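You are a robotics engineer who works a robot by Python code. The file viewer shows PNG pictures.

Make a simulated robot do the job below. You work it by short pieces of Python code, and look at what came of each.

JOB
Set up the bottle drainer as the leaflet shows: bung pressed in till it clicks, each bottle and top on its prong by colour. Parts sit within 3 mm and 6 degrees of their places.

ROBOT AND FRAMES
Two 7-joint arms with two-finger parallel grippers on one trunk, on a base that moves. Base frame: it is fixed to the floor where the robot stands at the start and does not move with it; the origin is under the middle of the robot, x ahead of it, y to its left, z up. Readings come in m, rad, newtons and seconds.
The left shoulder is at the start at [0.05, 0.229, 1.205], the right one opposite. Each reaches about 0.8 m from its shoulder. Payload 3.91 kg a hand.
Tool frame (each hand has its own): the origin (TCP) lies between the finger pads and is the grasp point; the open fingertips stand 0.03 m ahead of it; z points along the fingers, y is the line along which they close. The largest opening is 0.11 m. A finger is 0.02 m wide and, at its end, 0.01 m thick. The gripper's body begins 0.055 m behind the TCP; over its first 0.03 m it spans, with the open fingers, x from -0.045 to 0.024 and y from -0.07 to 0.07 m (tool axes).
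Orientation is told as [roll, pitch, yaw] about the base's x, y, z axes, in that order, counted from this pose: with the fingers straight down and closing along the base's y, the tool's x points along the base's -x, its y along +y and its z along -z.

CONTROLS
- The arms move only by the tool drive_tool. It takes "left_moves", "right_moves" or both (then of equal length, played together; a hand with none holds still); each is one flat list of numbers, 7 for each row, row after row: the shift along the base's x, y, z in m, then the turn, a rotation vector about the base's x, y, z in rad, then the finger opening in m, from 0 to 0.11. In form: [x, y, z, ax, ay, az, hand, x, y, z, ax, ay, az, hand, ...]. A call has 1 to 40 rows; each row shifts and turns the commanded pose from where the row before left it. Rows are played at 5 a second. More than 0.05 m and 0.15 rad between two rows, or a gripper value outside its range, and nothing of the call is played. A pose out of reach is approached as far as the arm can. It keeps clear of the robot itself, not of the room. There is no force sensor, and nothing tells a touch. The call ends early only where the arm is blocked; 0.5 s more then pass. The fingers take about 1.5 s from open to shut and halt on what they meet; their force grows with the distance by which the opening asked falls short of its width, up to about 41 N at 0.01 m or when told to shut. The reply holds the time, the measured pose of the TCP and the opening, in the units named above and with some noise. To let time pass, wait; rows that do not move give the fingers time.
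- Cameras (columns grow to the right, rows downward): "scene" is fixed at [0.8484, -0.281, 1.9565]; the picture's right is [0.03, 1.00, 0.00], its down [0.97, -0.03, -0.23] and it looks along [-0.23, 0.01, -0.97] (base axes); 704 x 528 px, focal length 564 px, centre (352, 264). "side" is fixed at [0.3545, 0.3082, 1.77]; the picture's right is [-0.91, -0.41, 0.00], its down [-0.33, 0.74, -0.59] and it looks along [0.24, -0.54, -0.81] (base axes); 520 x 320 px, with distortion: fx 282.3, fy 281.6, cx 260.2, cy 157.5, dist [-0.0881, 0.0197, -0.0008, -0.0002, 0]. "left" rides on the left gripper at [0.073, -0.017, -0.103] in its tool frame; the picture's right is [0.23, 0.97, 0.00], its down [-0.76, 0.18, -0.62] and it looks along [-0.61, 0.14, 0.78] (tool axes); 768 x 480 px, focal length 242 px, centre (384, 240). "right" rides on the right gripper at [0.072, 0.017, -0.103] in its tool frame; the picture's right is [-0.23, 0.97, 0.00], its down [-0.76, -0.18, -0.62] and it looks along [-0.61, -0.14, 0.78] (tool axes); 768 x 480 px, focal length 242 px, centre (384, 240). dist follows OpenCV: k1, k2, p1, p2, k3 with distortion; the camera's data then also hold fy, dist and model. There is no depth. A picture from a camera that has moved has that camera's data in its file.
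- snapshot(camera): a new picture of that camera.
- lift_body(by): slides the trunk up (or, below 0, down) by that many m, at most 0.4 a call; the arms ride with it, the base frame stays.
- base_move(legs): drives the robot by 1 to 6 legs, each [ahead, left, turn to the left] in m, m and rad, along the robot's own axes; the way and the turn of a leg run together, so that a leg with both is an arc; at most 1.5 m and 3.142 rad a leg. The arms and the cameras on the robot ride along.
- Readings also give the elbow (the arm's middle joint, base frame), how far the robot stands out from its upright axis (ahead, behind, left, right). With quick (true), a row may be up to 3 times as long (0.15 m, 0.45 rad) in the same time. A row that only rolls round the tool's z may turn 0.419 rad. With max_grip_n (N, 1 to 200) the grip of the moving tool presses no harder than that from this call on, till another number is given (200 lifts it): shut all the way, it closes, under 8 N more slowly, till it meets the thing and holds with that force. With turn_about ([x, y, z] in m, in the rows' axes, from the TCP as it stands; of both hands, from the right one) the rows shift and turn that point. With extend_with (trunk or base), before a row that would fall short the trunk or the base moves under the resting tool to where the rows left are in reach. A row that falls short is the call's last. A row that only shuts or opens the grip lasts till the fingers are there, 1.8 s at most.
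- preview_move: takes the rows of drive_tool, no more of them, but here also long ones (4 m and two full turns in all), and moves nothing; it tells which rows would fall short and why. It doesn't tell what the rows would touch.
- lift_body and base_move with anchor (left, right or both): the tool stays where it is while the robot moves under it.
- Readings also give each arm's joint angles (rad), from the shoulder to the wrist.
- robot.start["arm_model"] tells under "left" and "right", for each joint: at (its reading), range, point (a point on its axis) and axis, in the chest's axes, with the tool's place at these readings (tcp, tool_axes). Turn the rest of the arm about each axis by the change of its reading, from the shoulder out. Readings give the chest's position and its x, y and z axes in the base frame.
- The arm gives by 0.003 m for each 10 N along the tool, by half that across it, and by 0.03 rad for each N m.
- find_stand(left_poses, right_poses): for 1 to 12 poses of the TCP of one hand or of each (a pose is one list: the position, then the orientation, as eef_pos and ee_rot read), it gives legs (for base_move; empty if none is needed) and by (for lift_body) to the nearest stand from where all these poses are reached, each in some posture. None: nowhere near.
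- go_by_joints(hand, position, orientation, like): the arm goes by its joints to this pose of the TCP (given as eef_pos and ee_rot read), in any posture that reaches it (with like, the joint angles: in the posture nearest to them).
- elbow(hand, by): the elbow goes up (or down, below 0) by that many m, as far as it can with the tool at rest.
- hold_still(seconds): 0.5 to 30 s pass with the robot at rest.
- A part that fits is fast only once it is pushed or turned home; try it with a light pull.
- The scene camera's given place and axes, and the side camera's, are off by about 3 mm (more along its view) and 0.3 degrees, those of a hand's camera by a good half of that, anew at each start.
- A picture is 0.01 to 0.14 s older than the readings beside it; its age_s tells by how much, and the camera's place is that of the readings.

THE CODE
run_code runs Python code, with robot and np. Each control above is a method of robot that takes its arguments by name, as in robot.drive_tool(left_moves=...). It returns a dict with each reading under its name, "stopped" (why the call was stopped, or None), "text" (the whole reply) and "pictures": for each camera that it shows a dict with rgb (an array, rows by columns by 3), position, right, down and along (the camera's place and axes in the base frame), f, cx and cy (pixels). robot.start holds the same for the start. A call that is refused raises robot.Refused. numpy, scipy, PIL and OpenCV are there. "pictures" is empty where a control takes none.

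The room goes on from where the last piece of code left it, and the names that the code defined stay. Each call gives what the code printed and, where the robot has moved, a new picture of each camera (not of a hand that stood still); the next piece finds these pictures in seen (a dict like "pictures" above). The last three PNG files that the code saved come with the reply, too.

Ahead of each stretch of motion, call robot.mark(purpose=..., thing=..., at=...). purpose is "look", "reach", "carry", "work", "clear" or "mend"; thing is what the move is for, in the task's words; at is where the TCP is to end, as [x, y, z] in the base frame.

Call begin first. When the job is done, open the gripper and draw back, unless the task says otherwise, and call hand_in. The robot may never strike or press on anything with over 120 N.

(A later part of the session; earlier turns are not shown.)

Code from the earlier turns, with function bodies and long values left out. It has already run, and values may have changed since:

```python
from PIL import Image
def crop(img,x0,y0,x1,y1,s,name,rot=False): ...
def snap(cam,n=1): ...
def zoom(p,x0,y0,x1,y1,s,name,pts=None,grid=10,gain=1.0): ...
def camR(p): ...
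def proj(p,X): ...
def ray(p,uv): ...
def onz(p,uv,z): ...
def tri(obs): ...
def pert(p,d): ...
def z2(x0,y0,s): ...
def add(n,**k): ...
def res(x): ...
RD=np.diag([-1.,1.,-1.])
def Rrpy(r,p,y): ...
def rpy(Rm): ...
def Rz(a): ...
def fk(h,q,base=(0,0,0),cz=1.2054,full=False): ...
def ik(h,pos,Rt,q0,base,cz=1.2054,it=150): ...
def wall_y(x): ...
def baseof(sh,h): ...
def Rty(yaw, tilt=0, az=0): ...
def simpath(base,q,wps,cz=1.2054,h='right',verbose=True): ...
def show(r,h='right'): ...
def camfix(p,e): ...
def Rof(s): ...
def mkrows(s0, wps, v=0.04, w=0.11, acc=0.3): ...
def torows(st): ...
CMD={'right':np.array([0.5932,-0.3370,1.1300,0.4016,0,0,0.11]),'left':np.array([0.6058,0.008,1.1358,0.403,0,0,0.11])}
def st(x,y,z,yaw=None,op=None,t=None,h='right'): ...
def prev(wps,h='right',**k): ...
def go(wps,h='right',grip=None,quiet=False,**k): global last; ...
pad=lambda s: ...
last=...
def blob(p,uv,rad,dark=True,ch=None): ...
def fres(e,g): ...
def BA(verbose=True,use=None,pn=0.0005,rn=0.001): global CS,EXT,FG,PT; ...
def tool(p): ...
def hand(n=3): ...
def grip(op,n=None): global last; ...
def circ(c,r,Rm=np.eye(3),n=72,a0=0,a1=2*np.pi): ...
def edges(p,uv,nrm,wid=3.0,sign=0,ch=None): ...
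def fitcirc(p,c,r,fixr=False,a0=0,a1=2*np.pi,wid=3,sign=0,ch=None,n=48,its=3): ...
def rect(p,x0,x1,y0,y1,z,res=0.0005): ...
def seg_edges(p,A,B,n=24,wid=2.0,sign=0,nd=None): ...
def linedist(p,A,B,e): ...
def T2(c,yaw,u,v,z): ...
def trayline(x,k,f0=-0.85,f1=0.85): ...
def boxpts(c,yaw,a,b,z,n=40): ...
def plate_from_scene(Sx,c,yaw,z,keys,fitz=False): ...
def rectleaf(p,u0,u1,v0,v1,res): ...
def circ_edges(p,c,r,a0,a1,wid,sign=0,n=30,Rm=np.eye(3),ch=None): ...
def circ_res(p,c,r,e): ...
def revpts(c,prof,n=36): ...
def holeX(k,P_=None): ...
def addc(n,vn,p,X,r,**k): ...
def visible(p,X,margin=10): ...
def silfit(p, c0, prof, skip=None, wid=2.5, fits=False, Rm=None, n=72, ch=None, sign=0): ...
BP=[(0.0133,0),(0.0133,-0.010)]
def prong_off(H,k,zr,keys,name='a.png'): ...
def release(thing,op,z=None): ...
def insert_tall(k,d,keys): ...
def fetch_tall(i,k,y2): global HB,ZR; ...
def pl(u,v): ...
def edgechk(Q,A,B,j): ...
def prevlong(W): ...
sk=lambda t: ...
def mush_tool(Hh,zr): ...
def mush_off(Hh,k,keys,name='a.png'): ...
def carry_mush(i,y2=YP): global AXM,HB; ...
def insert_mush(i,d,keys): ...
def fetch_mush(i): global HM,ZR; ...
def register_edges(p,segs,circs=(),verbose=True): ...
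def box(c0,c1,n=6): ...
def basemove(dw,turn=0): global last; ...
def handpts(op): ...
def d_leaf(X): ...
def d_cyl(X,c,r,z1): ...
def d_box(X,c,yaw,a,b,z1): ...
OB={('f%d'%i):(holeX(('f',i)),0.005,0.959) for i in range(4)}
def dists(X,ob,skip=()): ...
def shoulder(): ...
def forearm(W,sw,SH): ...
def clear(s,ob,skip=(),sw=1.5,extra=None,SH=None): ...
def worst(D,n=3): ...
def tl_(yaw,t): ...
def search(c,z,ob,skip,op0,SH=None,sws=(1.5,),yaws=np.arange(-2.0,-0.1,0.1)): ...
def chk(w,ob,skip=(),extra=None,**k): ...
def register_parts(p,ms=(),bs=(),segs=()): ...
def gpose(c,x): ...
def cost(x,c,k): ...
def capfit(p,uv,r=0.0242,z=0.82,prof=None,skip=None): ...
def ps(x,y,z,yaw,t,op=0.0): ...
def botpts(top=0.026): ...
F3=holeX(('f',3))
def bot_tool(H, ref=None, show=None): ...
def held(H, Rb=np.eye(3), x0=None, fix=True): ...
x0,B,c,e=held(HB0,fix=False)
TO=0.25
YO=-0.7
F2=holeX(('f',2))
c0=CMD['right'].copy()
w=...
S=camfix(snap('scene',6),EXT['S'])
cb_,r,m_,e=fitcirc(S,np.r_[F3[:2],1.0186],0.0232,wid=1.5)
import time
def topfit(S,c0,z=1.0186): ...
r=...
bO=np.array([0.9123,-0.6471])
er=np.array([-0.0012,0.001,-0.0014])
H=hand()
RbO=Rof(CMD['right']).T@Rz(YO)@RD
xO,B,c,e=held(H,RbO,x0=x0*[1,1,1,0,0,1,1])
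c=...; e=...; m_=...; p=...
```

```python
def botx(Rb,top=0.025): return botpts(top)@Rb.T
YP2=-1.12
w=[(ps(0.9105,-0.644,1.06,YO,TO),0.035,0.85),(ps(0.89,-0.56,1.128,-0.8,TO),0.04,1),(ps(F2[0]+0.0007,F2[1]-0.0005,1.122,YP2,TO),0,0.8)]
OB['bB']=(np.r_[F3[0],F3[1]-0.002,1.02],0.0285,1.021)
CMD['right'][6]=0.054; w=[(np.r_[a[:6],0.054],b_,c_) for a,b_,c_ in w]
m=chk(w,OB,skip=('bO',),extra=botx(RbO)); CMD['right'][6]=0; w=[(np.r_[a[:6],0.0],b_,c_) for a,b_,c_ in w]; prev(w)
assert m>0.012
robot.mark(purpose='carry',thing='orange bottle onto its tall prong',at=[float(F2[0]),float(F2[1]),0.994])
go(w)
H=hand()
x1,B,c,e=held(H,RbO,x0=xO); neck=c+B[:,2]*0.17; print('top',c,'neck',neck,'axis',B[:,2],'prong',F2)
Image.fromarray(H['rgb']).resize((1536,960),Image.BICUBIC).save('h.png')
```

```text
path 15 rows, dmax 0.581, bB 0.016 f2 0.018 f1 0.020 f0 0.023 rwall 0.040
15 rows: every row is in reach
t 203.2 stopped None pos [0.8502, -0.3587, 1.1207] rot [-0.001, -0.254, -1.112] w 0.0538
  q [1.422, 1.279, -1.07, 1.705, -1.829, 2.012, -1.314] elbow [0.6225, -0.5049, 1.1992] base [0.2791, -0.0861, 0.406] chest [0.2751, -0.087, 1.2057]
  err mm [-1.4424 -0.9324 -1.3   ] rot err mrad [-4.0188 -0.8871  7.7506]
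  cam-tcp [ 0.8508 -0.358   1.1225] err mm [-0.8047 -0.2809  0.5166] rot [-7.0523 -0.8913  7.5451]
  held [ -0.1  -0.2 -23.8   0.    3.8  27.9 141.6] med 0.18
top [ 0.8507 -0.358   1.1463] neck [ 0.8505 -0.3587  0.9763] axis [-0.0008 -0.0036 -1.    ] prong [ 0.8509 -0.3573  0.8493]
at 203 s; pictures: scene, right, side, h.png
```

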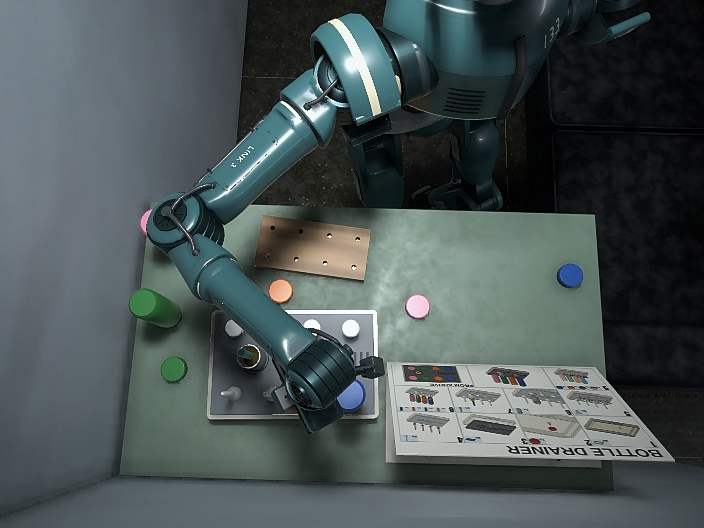

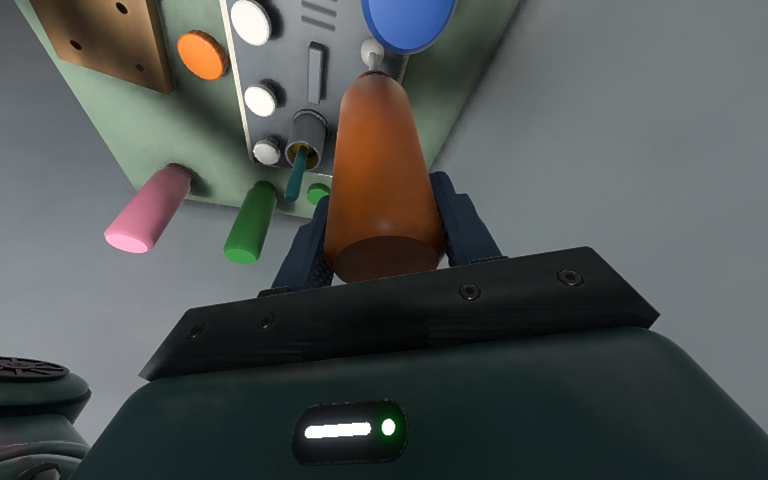

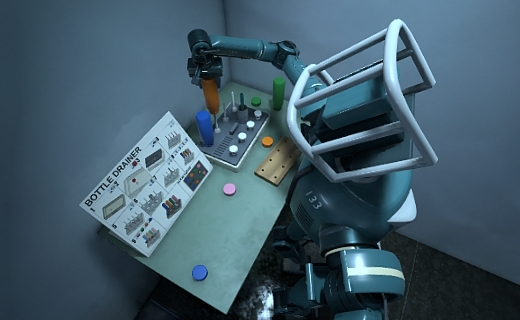

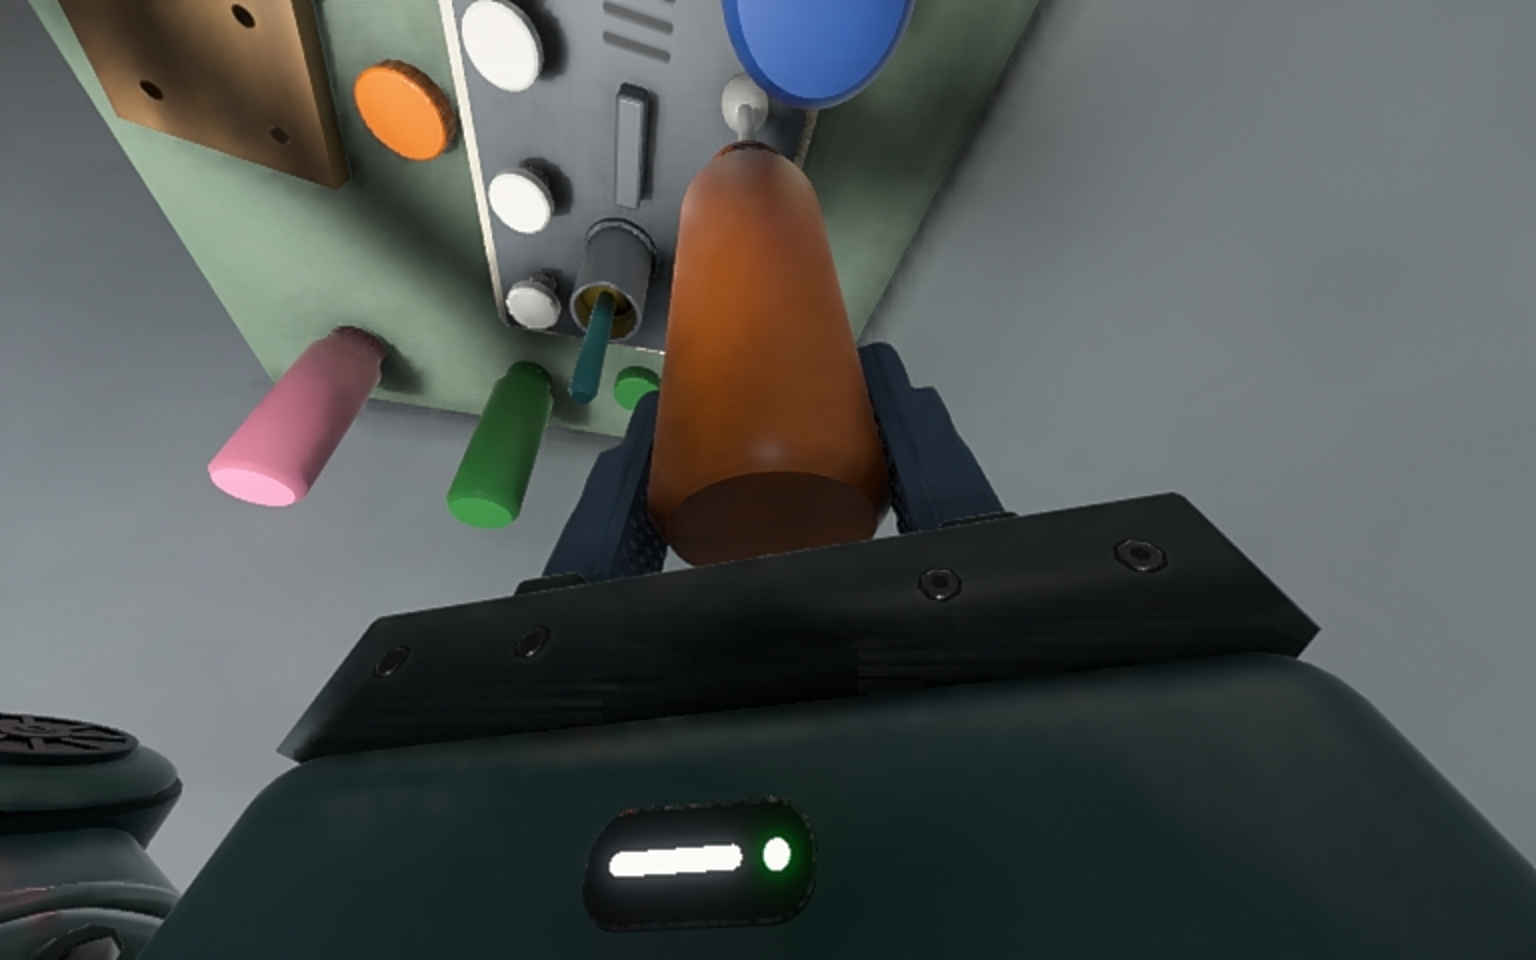

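```python
Q=register_parts(H,ms=(0,1,2),bs=((2,lambda a:(50<a<130) or a>250),))
x1,B,c,e=held(Q,RbO,x0=xO); neck=c+B[:,2]*0.17; print('top',c,'neck',neck,'axis',B[:,2],'prong',F2)
X=F2+[0,0,0.0101]; cc_,dr,m_,e2=silfit(Q,X,BP,skip=lambda a:(50<a<130) or a>250); print('collar',cc_,m_)
cbl,r,m_,e3=fitcirc(Q,np.r_[F3[0],F3[1]-0.002,1.0186],0.0232,fixr=True,a0=3.3,a1=5.6,wid=3); print('blue',cbl-F3,m_)
zoom(Q,320,0,470,110,7,'a.png',pts=np.vstack([e,e2,e3,proj(Q,circ(neck,0.02,n=40))]),grid=20,gain=1.3)
S=camfix(snap('scene',4),EXT['S'])
cb_,r,m_,e=fitcirc(S,np.r_[F3[0],F3[1]-0.002,1.0186],0.0232,fixr=True,a0=-0.6,a1=2.6,wid=2,sign=-1); print('blue scene',cb_-F3,m_)
zoom(S,300,360,400,440,10,'b.png',pts=np.vstack([e,proj(S,np.r_[F3[:2],1.0186])]),gain=1.3)
```

```text
reg parts 4 [ 0.37  1.25 -1.29  0.46 -0.45 -0.73] res [-0.23  0.85  0.58 -1.1   0.35 -0.54 -1.17  0.33] med 1.39 tcp [ 0.8512 -0.3568  1.1212]
  held [ -0.1  -0.2 -23.8   0.    3.8  27.9 141.6] med 0.18
top [ 0.851  -0.3568  1.145 ] neck [ 0.8509 -0.3573  0.975 ] axis [-0.0003 -0.0032 -1.    ] prong [ 0.8509 -0.3573  0.8493]
collar [ 0.8522 -0.3567  0.8594] 0.12452951176891247
blue [ 0.0016 -0.0016  0.1693] 0.068789332305242
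blue scene [ 0.0005 -0.0028  0.1693] 0.11350207404543788
at 203 s; pictures: a.png, b.png
```

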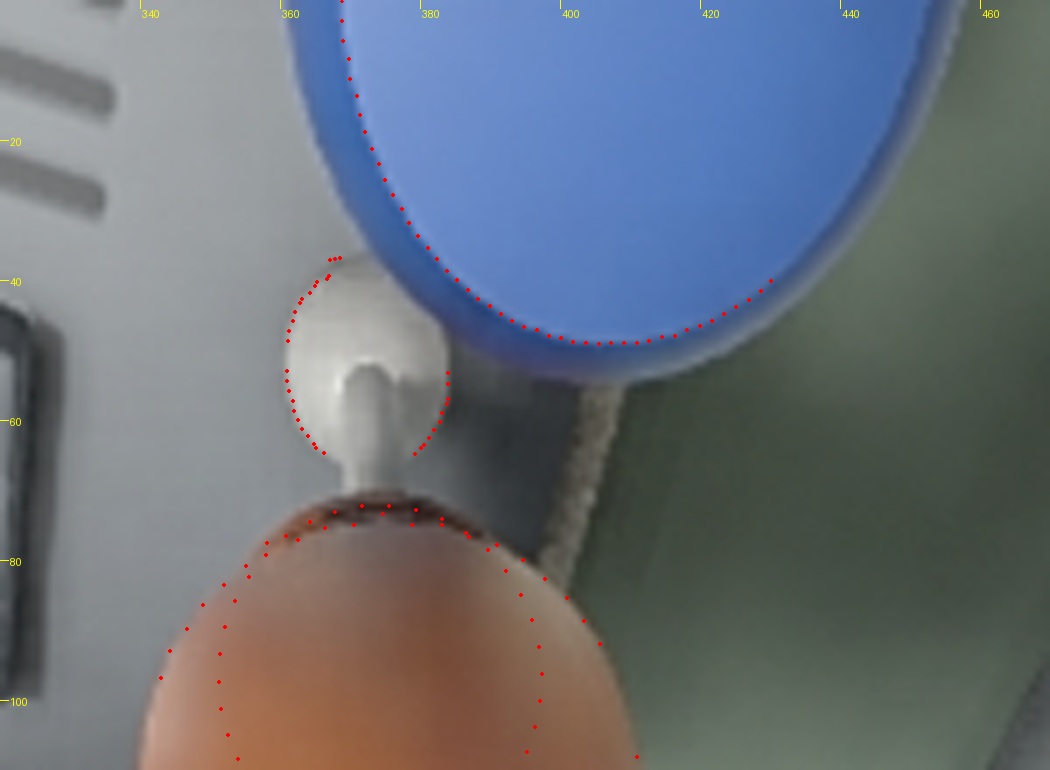

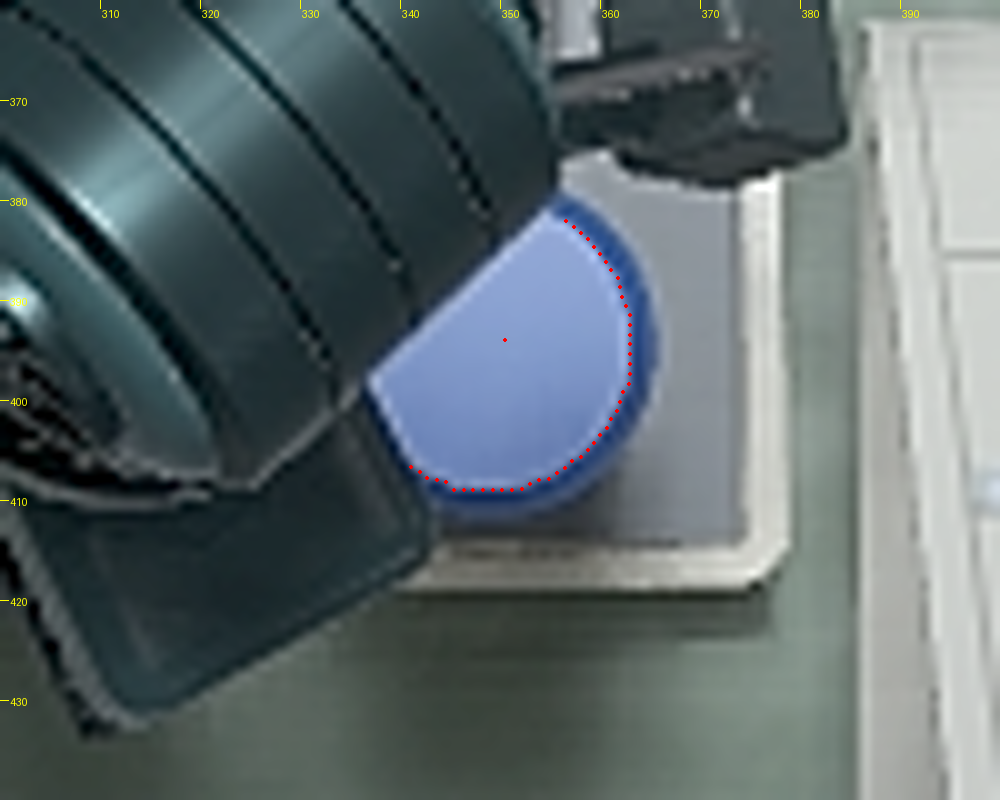

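```python
def seat_bottle(tgt,Rb,xr,zseat,mid_need):
    # tgt: wanted neck position in the hand-reading frame
    c0=CMD['right'].copy(); dx=mid_need
    go([(st(c0[0]+dx[0],c0[1]+dx[1],c0[2]-0.02),0.008,0.6),(st(c0[0]+dx[0],c0[1]+dx[1],zseat+0.015),0,0.6)],quiet=True)
    H=hand(4); x1,B,c,e=held(H,Rb,x0=xr); mid=c+B[:,2]*0.13; d=tgt-mid[:2]; print('  mid',mid,'axis',B[:,2],'trim',d*1000)
    assert np.abs(d).max()<0.003
    c0=CMD['right'].copy(); dz=zseat-H['tp'][2]
    go([(st(c0[0]+d[0],c0[1]+d[1],c0[2]-0.005),0.002,0.25),(st(c0[0]+d[0],c0[1]+d[1],c0[2]+dz),0,0.25)],quiet=True)
    H=hand(4); x1,B,c,e=held(H,Rb,x0=xr); print('  top',c,'neck',c+B[:,2]*0.17,'axis',B[:,2]); return H
tg=np.array([0.8505,-0.3587])+[0.0009,0.0005]
H=seat_bottle(tg,RbO,xO,0.9449+0.0493-0.0003,np.array([0.0009,0.0005]))
```

```text
cam-tcp [ 0.8512 -0.3572  1.0094] err mm [-1.3654  0.0778  0.5295] rot [-6.4213  0.1572  7.8204]
  held [ -0.1  -0.2 -23.8   0.9   2.1  27.9 141.6] med 0.17
  mid [ 0.8508 -0.3578  0.9033] axis [-0.0019 -0.0049 -1.    ] trim [ 0.6316 -0.3856]
  cam-tcp [ 0.852  -0.3571  0.9944] err mm [-1.1833  0.5163  1.0693] rot [-5.7409 -2.6128  7.6715]
  held [  0.4  -0.1 -24.   -3.8  10.7  27.9 141.6] med 0.16
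  top [ 0.8517 -0.3567  1.0185] neck [ 0.8519 -0.3558  0.8485] axis [ 0.0013  0.0055 -1.    ]
at 206 s; pictures: scene, right, side
```

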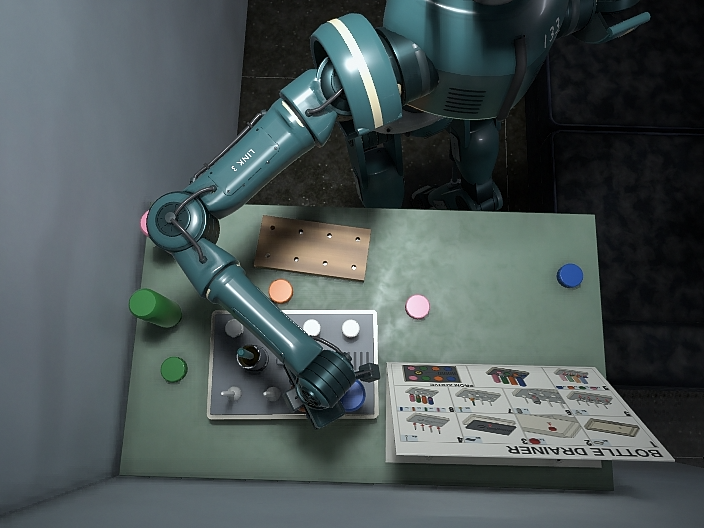

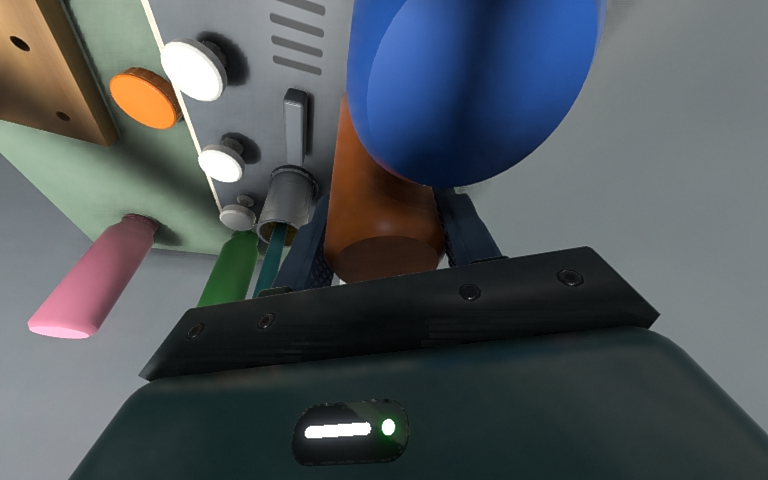

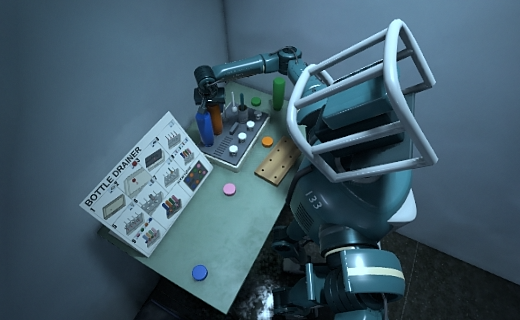

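```python
CMD['right'][:3]+=[-0.0011,0.0003,0.0005]; CMD['right'][3]+=0.007; CMD['right'][4:6]+=[-0.0055,-0.001]
c0=CMD['right'].copy(); print(c0)
OB['bO']=(np.r_[F2[:2],1.02],0.0285,1.021); bl=np.array([F3[0]+0.0005,F3[1]-0.0026]); OB['bB']=(np.r_[bl,1.02],0.0285,1.021)
CMD['right'][6]=0.084
w=[(ps(F2[0],F2[1]+0.012,0.998,-1.5,0.08,0.09),0.012,0.7),(ps(bl[0]-0.0005,bl[1]-0.015,0.996,-1.6,0,0.088),0.01,0.6),(ps(bl[0],bl[1],0.994,-1.6,0,0.074),0,0.5)]
chk(w,OB,skip=('f2','f3')); CMD['right'][6]=0.0; prev(w)
for q in mkrows(np.r_[c0[:6],0.084],w): print(np.round(q,3),worst(clear(q,OB,skip=('f2','f3'))[0]))
```

```text
[ 0.8521 -0.3574  0.9939 -1.113  -0.2305 -0.1099  0.    ]
  path 11 rows, dmax 0.444, bB 0.009 bO 0.012 f1 0.044 leaf 0.048 cup 0.070
14 rows: every row is in reach
[ 0.852 -0.357  0.994 -1.113 -0.231 -0.11   0.084] bO 0.013 bB 0.018 f1 0.044
[ 0.852 -0.357  0.994 -1.132 -0.223 -0.105  0.084] bO 0.012 bB 0.018 f1 0.045
[ 0.852 -0.355  0.995 -1.18  -0.204 -0.092  0.085] bO 0.012 bB 0.020 f1 0.049
[ 0.852 -0.353  0.995 -1.247 -0.178 -0.074  0.086] bO 0.012 bB 0.023 f1 0.055
[ 0.852 -0.35   0.996 -1.315 -0.151 -0.056  0.087] bO 0.012 bB 0.025 f1 0.062
[ 0.851 -0.347  0.997 -1.383 -0.123 -0.038  0.088] bO 0.013 bB 0.027 f1 0.068
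[ 0.851 -0.343  0.997 -1.451 -0.095 -0.021  0.089] bO 0.014 bB 0.028 leaf 0.075
[ 0.851 -0.336  0.998 -1.518 -0.064 -0.005  0.09 ] bO 0.016 bB 0.027 leaf 0.070
[ 0.852 -0.315  0.997 -1.569 -0.025 -0.002  0.089] bB 0.018 bO 0.025 leaf 0.061
[ 0.853 -0.296  0.995 -1.599 -0.001 -0.     0.083] bB 0.013 bO 0.031 leaf 0.057
[ 0.854 -0.288  0.994 -1.6    0.     0.     0.076] bB 0.010 bO 0.034 leaf 0.050
[ 0.854 -0.286  0.994 -1.6    0.     0.     0.074] bB 0.009 bO 0.035 leaf 0.048
at 206 s; pictures: scene, side
```

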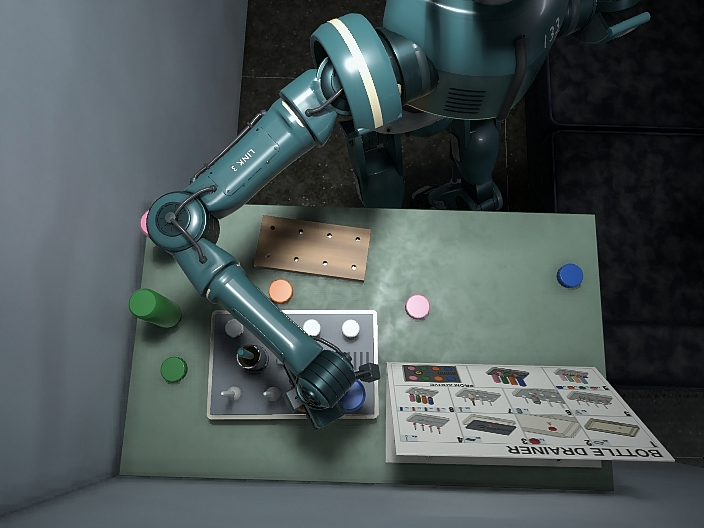

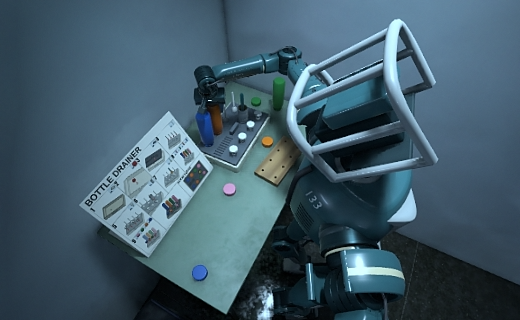

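```python
robot.mark(purpose='clear',thing='orange bottle',at=[float(v) for v in CMD['right'][:3]])
grip(0.084)
for i in range(3):
    H=hand(1); c,r,m_,e=fitcirc(H,np.r_[0.8517,-0.3567,1.0185],0.0232,fixr=True,a0=0.6,a1=3.4,wid=3); print(last.get('time'),c,m_,H['tR'].T@(c-H['tp']))
zoom(H,250,120,530,320,3,'a.png',pts=e,grid=20,gain=1.5)
```

```text
t 206.7 stopped None pos [0.8525, -0.356, 0.9936] rot [-0.002, -0.253, -1.117] w 0.0842
  q [1.161, 1.321, -1.175, 1.744, -1.908, 1.672, -1.236] elbow [0.6065, -0.5164, 1.1755] base [0.2791, -0.0861, 0.406] chest [0.2751, -0.0869, 1.2057]
  cam-tcp [ 0.852  -0.3574  0.9931] err mm [-0.1179 -0.0082 -0.8146] rot [-0.3646 -0.7074 -4.5974]
None [ 0.8518 -0.3571  1.0185] 0.0804786208273272 [-0.0062 -0.0001 -0.0247]
  cam-tcp [ 0.852  -0.3574  0.9931] err mm [-0.1179 -0.0082 -0.8146] rot [-0.3646 -0.7074 -4.5974]
None [ 0.8518 -0.3571  1.0185] 0.0830990212458433 [-0.0062 -0.0001 -0.0247]
  cam-tcp [ 0.852  -0.3574  0.9931] err mm [-0.1179 -0.0082 -0.8146] rot [-0.3646 -0.7074 -4.5974]
None [ 0.8518 -0.3571  1.0185] 0.07095986169626187 [-0.0062 -0.0002 -0.0247]
at 207 s; pictures: scene, right, side, a.png
```

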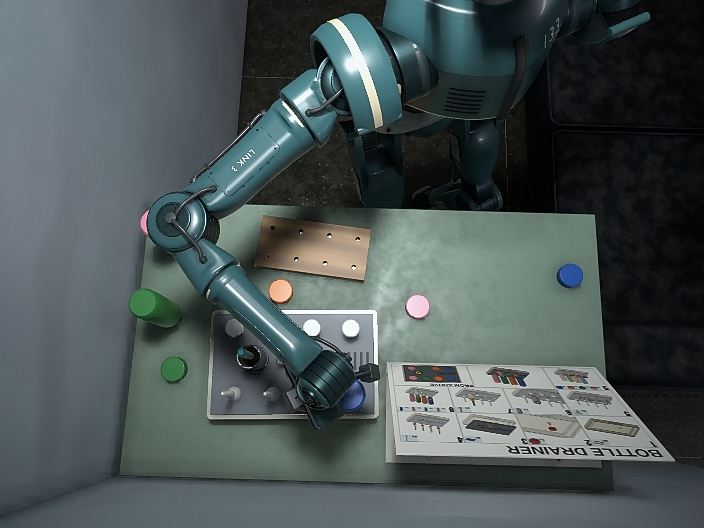

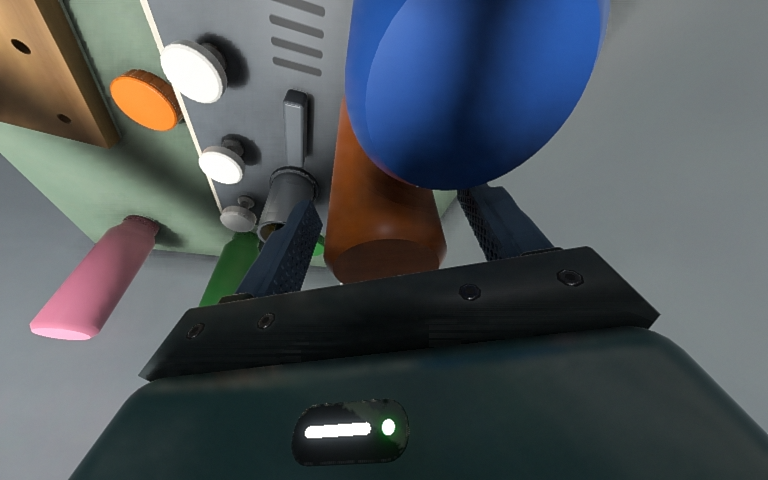

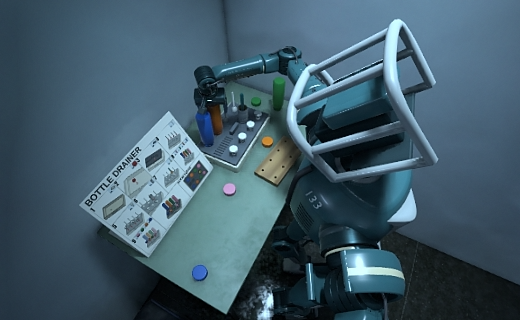

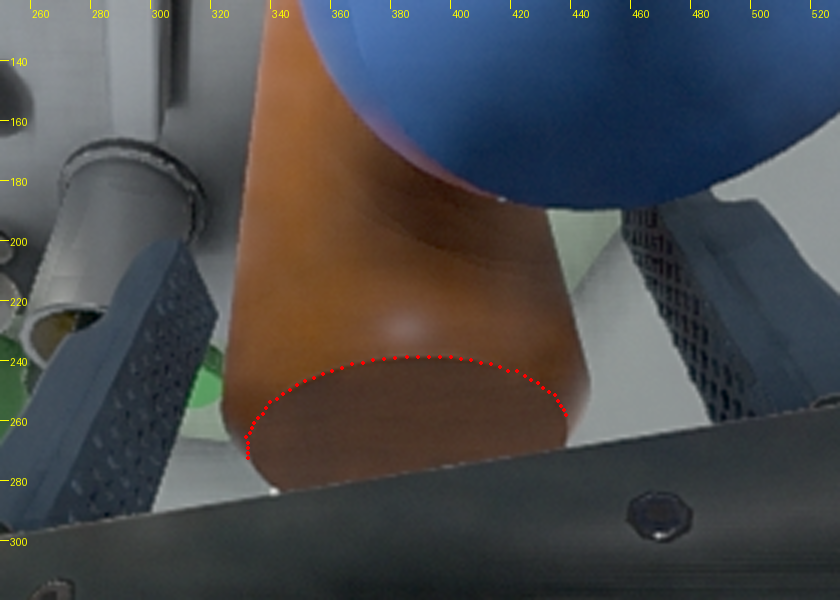

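```python
robot.mark(purpose='mend',thing='blue bottle (settled 2.5 mm off its prong)',at=[float(bl[0]),float(bl[1]),0.994])
go(w)
H=hand()
xb,B,c,e=held(H,x0=x0*[0,1,1,0,0,1,1]); print('top',c,'neck',c+B[:,2]*0.17,'axis',B[:,2],'F3',F3)
Image.fromarray(H['rgb']).resize((1536,960),Image.BICUBIC).save('h.png')
zoom(H,250,20,530,320,3,'a.png',pts=e,grid=20,gain=1.5)
```

```text
t 209.4 stopped None pos [0.854, -0.2861, 0.9924] rot [0.003, 0.004, -1.605] w 0.0761
  q [1.173, 1.203, -1.134, 1.655, -1.707, 1.639, -0.719] elbow [0.6357, -0.4914, 1.1655] base [0.2791, -0.0861, 0.406] chest [0.2762, -0.0871, 1.2065]
  err mm [ 0.3271 -0.0687 -1.6   ] rot err mrad [ 3.9029 -3.1253 -5.006 ]
  cam-tcp [ 0.8535 -0.2866  0.9938] err mm [-0.1755 -0.5474 -0.1825] rot [ 1.2957 -4.7051 -8.3474]
  held [ -0.7  -0.1 -24.3   4.5  -3.9  27.9 141.6] med 0.09
top [ 0.8532 -0.2873  1.0182] neck [ 0.8532 -0.2878  0.8482] axis [ 0.0001 -0.0025 -1.    ] F3 [ 0.8532 -0.2834  0.8493]
at 209 s; pictures: scene, right, side, h.png, a.png
```

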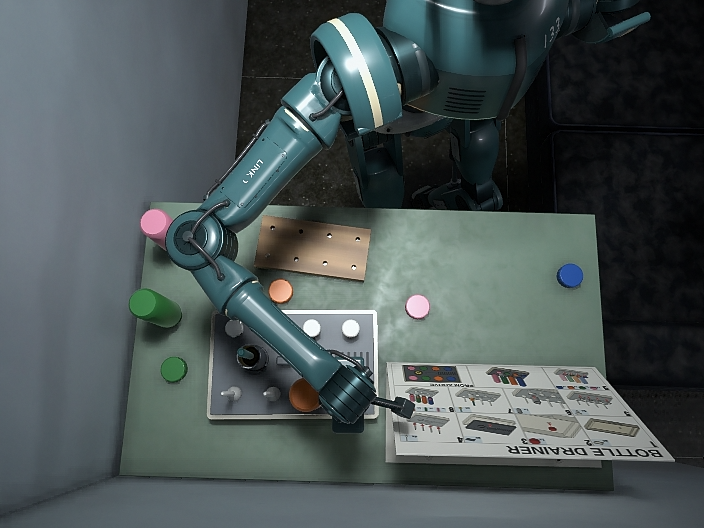

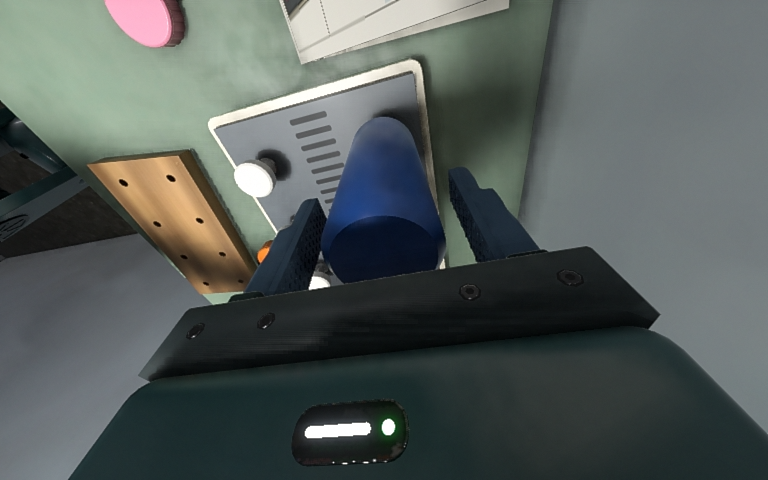

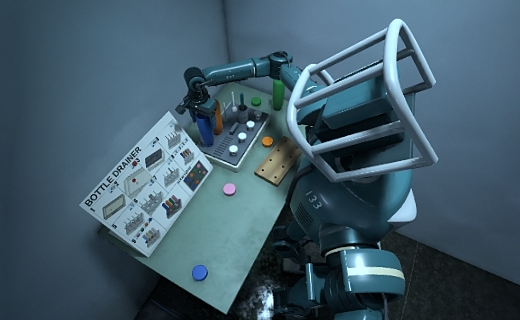

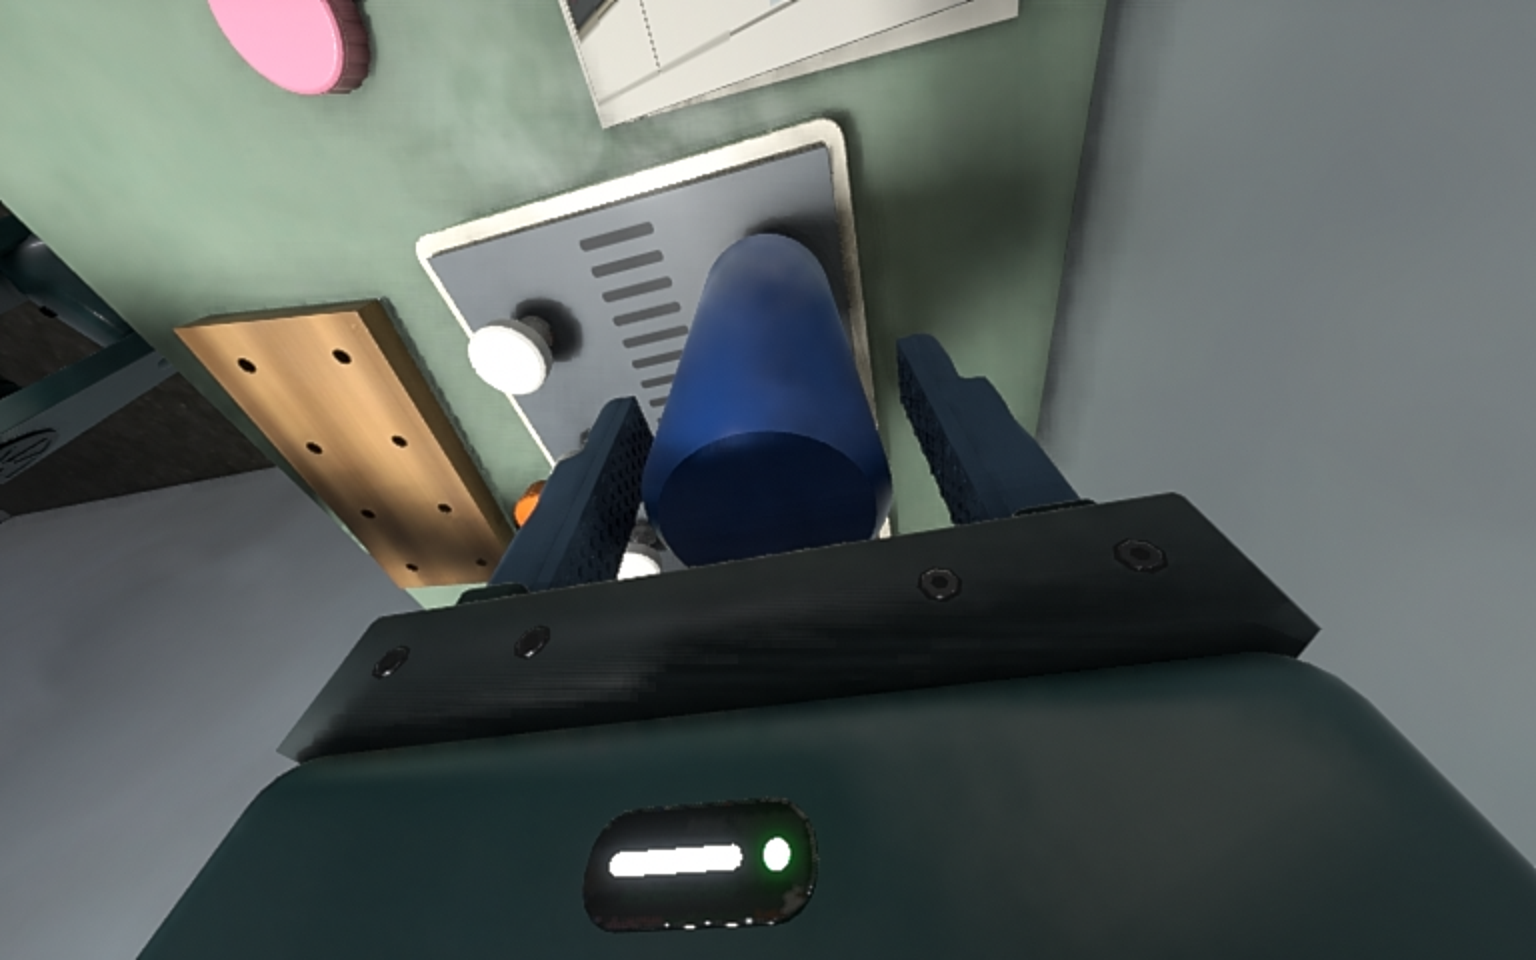

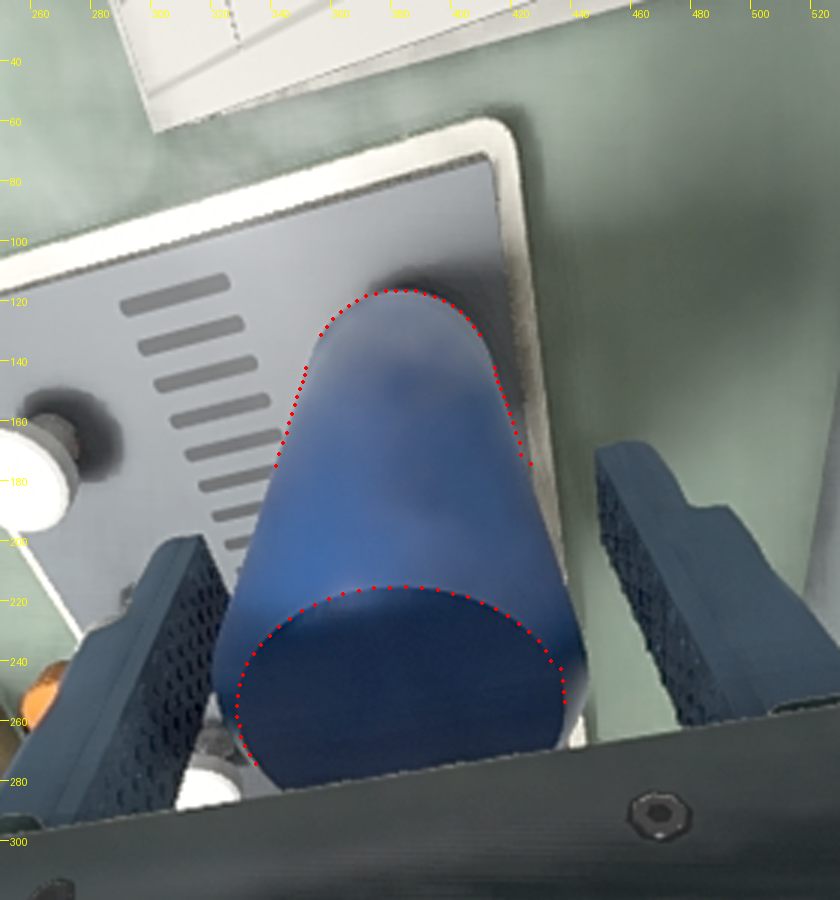

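```python
Hb=H
def rel(H):
    Q=register_parts(H,ms=(3,),segs=[((-0.08,0.1556),(0.08,0.1556),1,(0,1,0)),((-0.0928,0.10),(-0.0928,0.15),1,(-1,0,0))])
    x,B,c,e=held(Q,x0=xb); print('  rel top',(c-F3)[:2]*1000,'neck',(c+B[:,2]*0.17-F3)*1000); return Q,e
Q,e=rel(Hb)
grip(0.0,20)
c0=CMD['right'].copy()
go([(st(c0[0],c0[1]+0.0005,c0[2]+0.003),0.001,0.15),(st(c0[0]-0.0002,c0[1]+0.003,c0[2]+0.003),0.001,0.15),(st(c0[0]-0.0002,c0[1]+0.003,c0[2]-0.0002),0,0.15)])
H=hand(); Q,e=rel(H)
x,B,c,e=held(H,x0=xb); print('top',c,'neck',c+B[:,2]*0.17,'axis',B[:,2])
zoom(Q,200,40,460,220,4,'a.png',pts=np.vstack([e,proj(Q,np.array([pl(u,0.1556) for u in np.linspace(-0.09,0.09,20)]))]),grid=20,gain=1.2)
```

```text
reg parts 1 [-0.38 -1.02 -0.44 -0.65 -0.02 -0.54] res [-0.2  -0.95] med 0.35 tcp [ 0.8531 -0.2876  0.9934]
  held [ -0.7  -0.1 -24.3   4.5  -3.9  27.9 141.6] med 0.08
  rel top [-0.3584 -4.951 ] neck [-0.3437 -5.4852 -1.541 ]
t 211.0 stopped None pos [0.854, -0.286, 0.9923] rot [0.003, 0.004, -1.607] w 0.0529
  q [1.173, 1.203, -1.134, 1.655, -1.707, 1.639, -0.717] elbow [0.6357, -0.4914, 1.1655] base [0.2791, -0.0861, 0.406] chest [0.2762, -0.0871, 1.2065]
t 211.7 stopped None pos [0.8544, -0.2841, 0.9935] rot [0.003, 0.004, -1.607] w 0.053
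  q [1.173, 1.197, -1.133, 1.655, -1.709, 1.642, -0.712] elbow [0.6347, -0.4897, 1.165] base [0.2791, -0.0861, 0.406] chest [0.2763, -0.0872, 1.2065]
  err mm [ 0.9271 -1.0687 -0.3   ] rot err mrad [ 3.8998 -3.1292 -7.006 ]
  cam-tcp [ 0.8539 -0.2834  0.9938] err mm [ 0.3927 -0.326  -0.0098] rot [ 1.8555 -4.0553 -6.4474]
  reg parts 1 [-0.47 -1.81 -0.56 -0.76 -0.15 -0.83] res [-0.49 -1.18] med 0.39 tcp [ 0.8534 -0.2852  0.9933]
  held [ -0.6  -0.  -24.8   1.9  -5.8  27.9 141.6] med 0.14
  rel top [ 0.0096 -2.4629] neck [ 0.371  -3.2493 -1.2052]
  held [ -0.6  -0.  -24.8   1.9  -5.8  27.9 141.6] med 0.14
top [ 0.8537 -0.284   1.0186] neck [ 0.854  -0.2847  0.8486] axis [ 0.002  -0.0039 -1.    ]
at 212 s; pictures: scene, right, side, a.png
```

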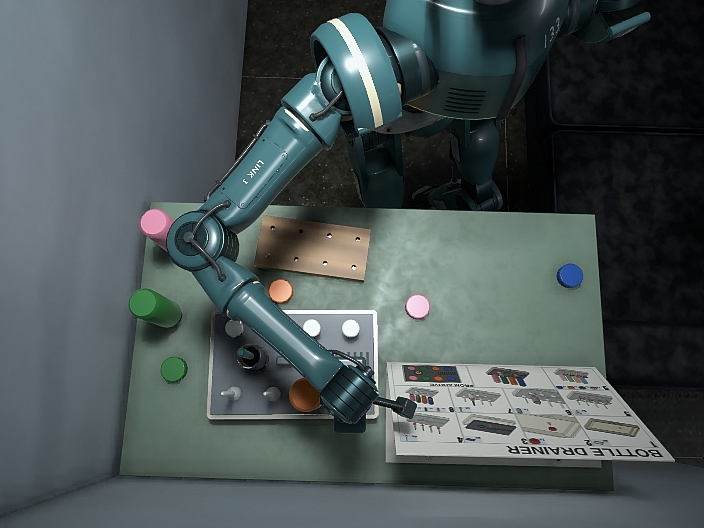

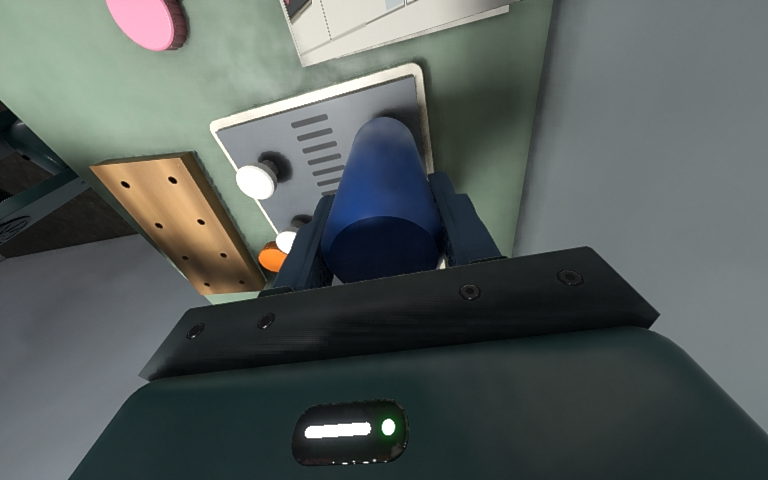

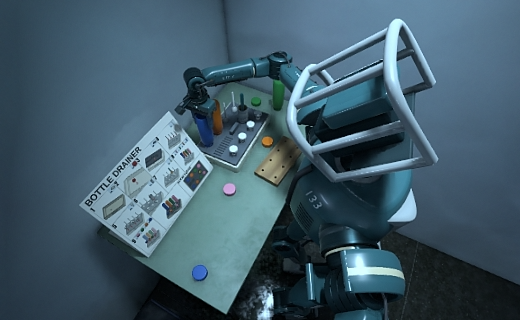

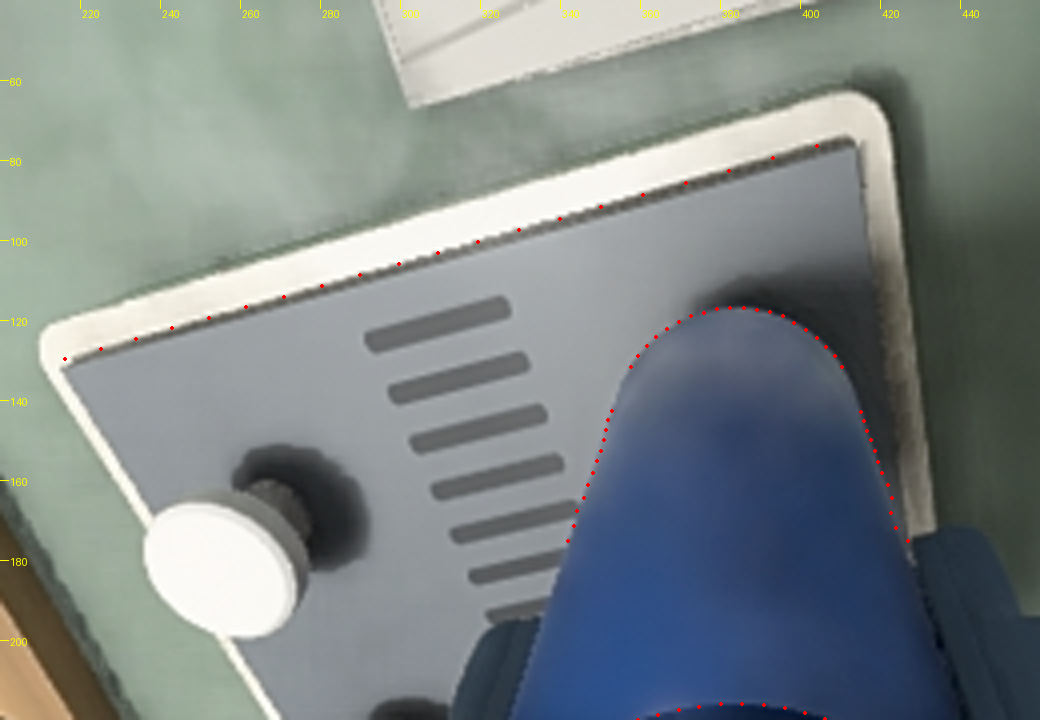

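```python
OB['bB']=(np.r_[F3[:2],1.02],0.0285,1.021)
bG=np.array([0.6848,-0.6458]); c0=CMD['right'].copy()
robot.mark(purpose='clear',thing='blue bottle',at=[float(v) for v in c0[:3]])
grip(0.088)
w=[(st(c0[0]-0.001,c0[1]-0.025,1.075),0.012,0.6),(st(0.835,-0.37,1.095,op=0.086),0.03,1),(st(0.72,-0.60,1.075,yaw=-1.5,op=0.08),0.04,1),(st(bG[0],bG[1],1.025,yaw=-1.45,op=0.078),0,0.8)]
m=chk(w,OB,skip=('f3','f2')); prev(w); assert m>0.012
robot.mark(purpose='reach',thing='green bottle',at=[float(bG[0]),float(bG[1]),0.944])
go(w)
H=hand()
c,r,m_,e=fitcirc(H,np.r_[bG,0.9693],0.0232,wid=4); print(c,r,m_); cG_=c
zoom(H,280,100,500,300,4,'a.png',pts=e,grid=20,gain=1.5)
S=camfix(snap('scene',4),EXT['S']); E_=[]
for F in (F3,F2):
    c,m_,e=topfit(S,F); print(np.round((c-F)[:2]*1000,1),round(m_,2)); E_+=list(e)+list(proj(S,np.r_[F[:2],1.0186]))
zoom(S,270,360,390,440,9,'b.png',pts=E_,gain=1.3)
```

```text
t 212.5 stopped None pos [0.8544, -0.2841, 0.9933] rot [0.003, 0.004, -1.607] w 0.0879
  q [1.173, 1.197, -1.133, 1.653, -1.709, 1.641, -0.714] elbow [0.6347, -0.4897, 1.165] base [0.2791, -0.0861, 0.406] chest [0.2762, -0.0871, 1.2065]
  path 16 rows, dmax 0.458, bB 0.015 bG 0.027 rwall 0.032 bO 0.034 arm-rwall 0.041
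16 rows: every row is in reach
t 216.3 stopped None pos [0.6857, -0.6452, 1.0249] rot [0.003, -0.003, -1.455] w 0.0775
  q [1.299, 2.121, -1.44, 1.581, -1.433, 1.464, -1.819] elbow [0.3916, -0.5876, 1.244] base [0.2791, -0.0861, 0.406] chest [0.2758, -0.087, 1.2006]
  err mm [ 0.9  0.6 -0.1] rot err mrad [-2.625  -3.3331 -4.9955]
  cam-tcp [ 0.685  -0.6471  1.0252] err mm [ 0.248  -1.2652  0.1839] rot [-3.0124 -4.5859 -8.5112]
[ 0.6851 -0.6472  0.9693] 0.02312823971480582 0.08714668334373031
[-3.4 -1.6] 0.21
[0.9 1.2] 0.14
at 216 s; pictures: scene, right, side, a.png, b.png
```

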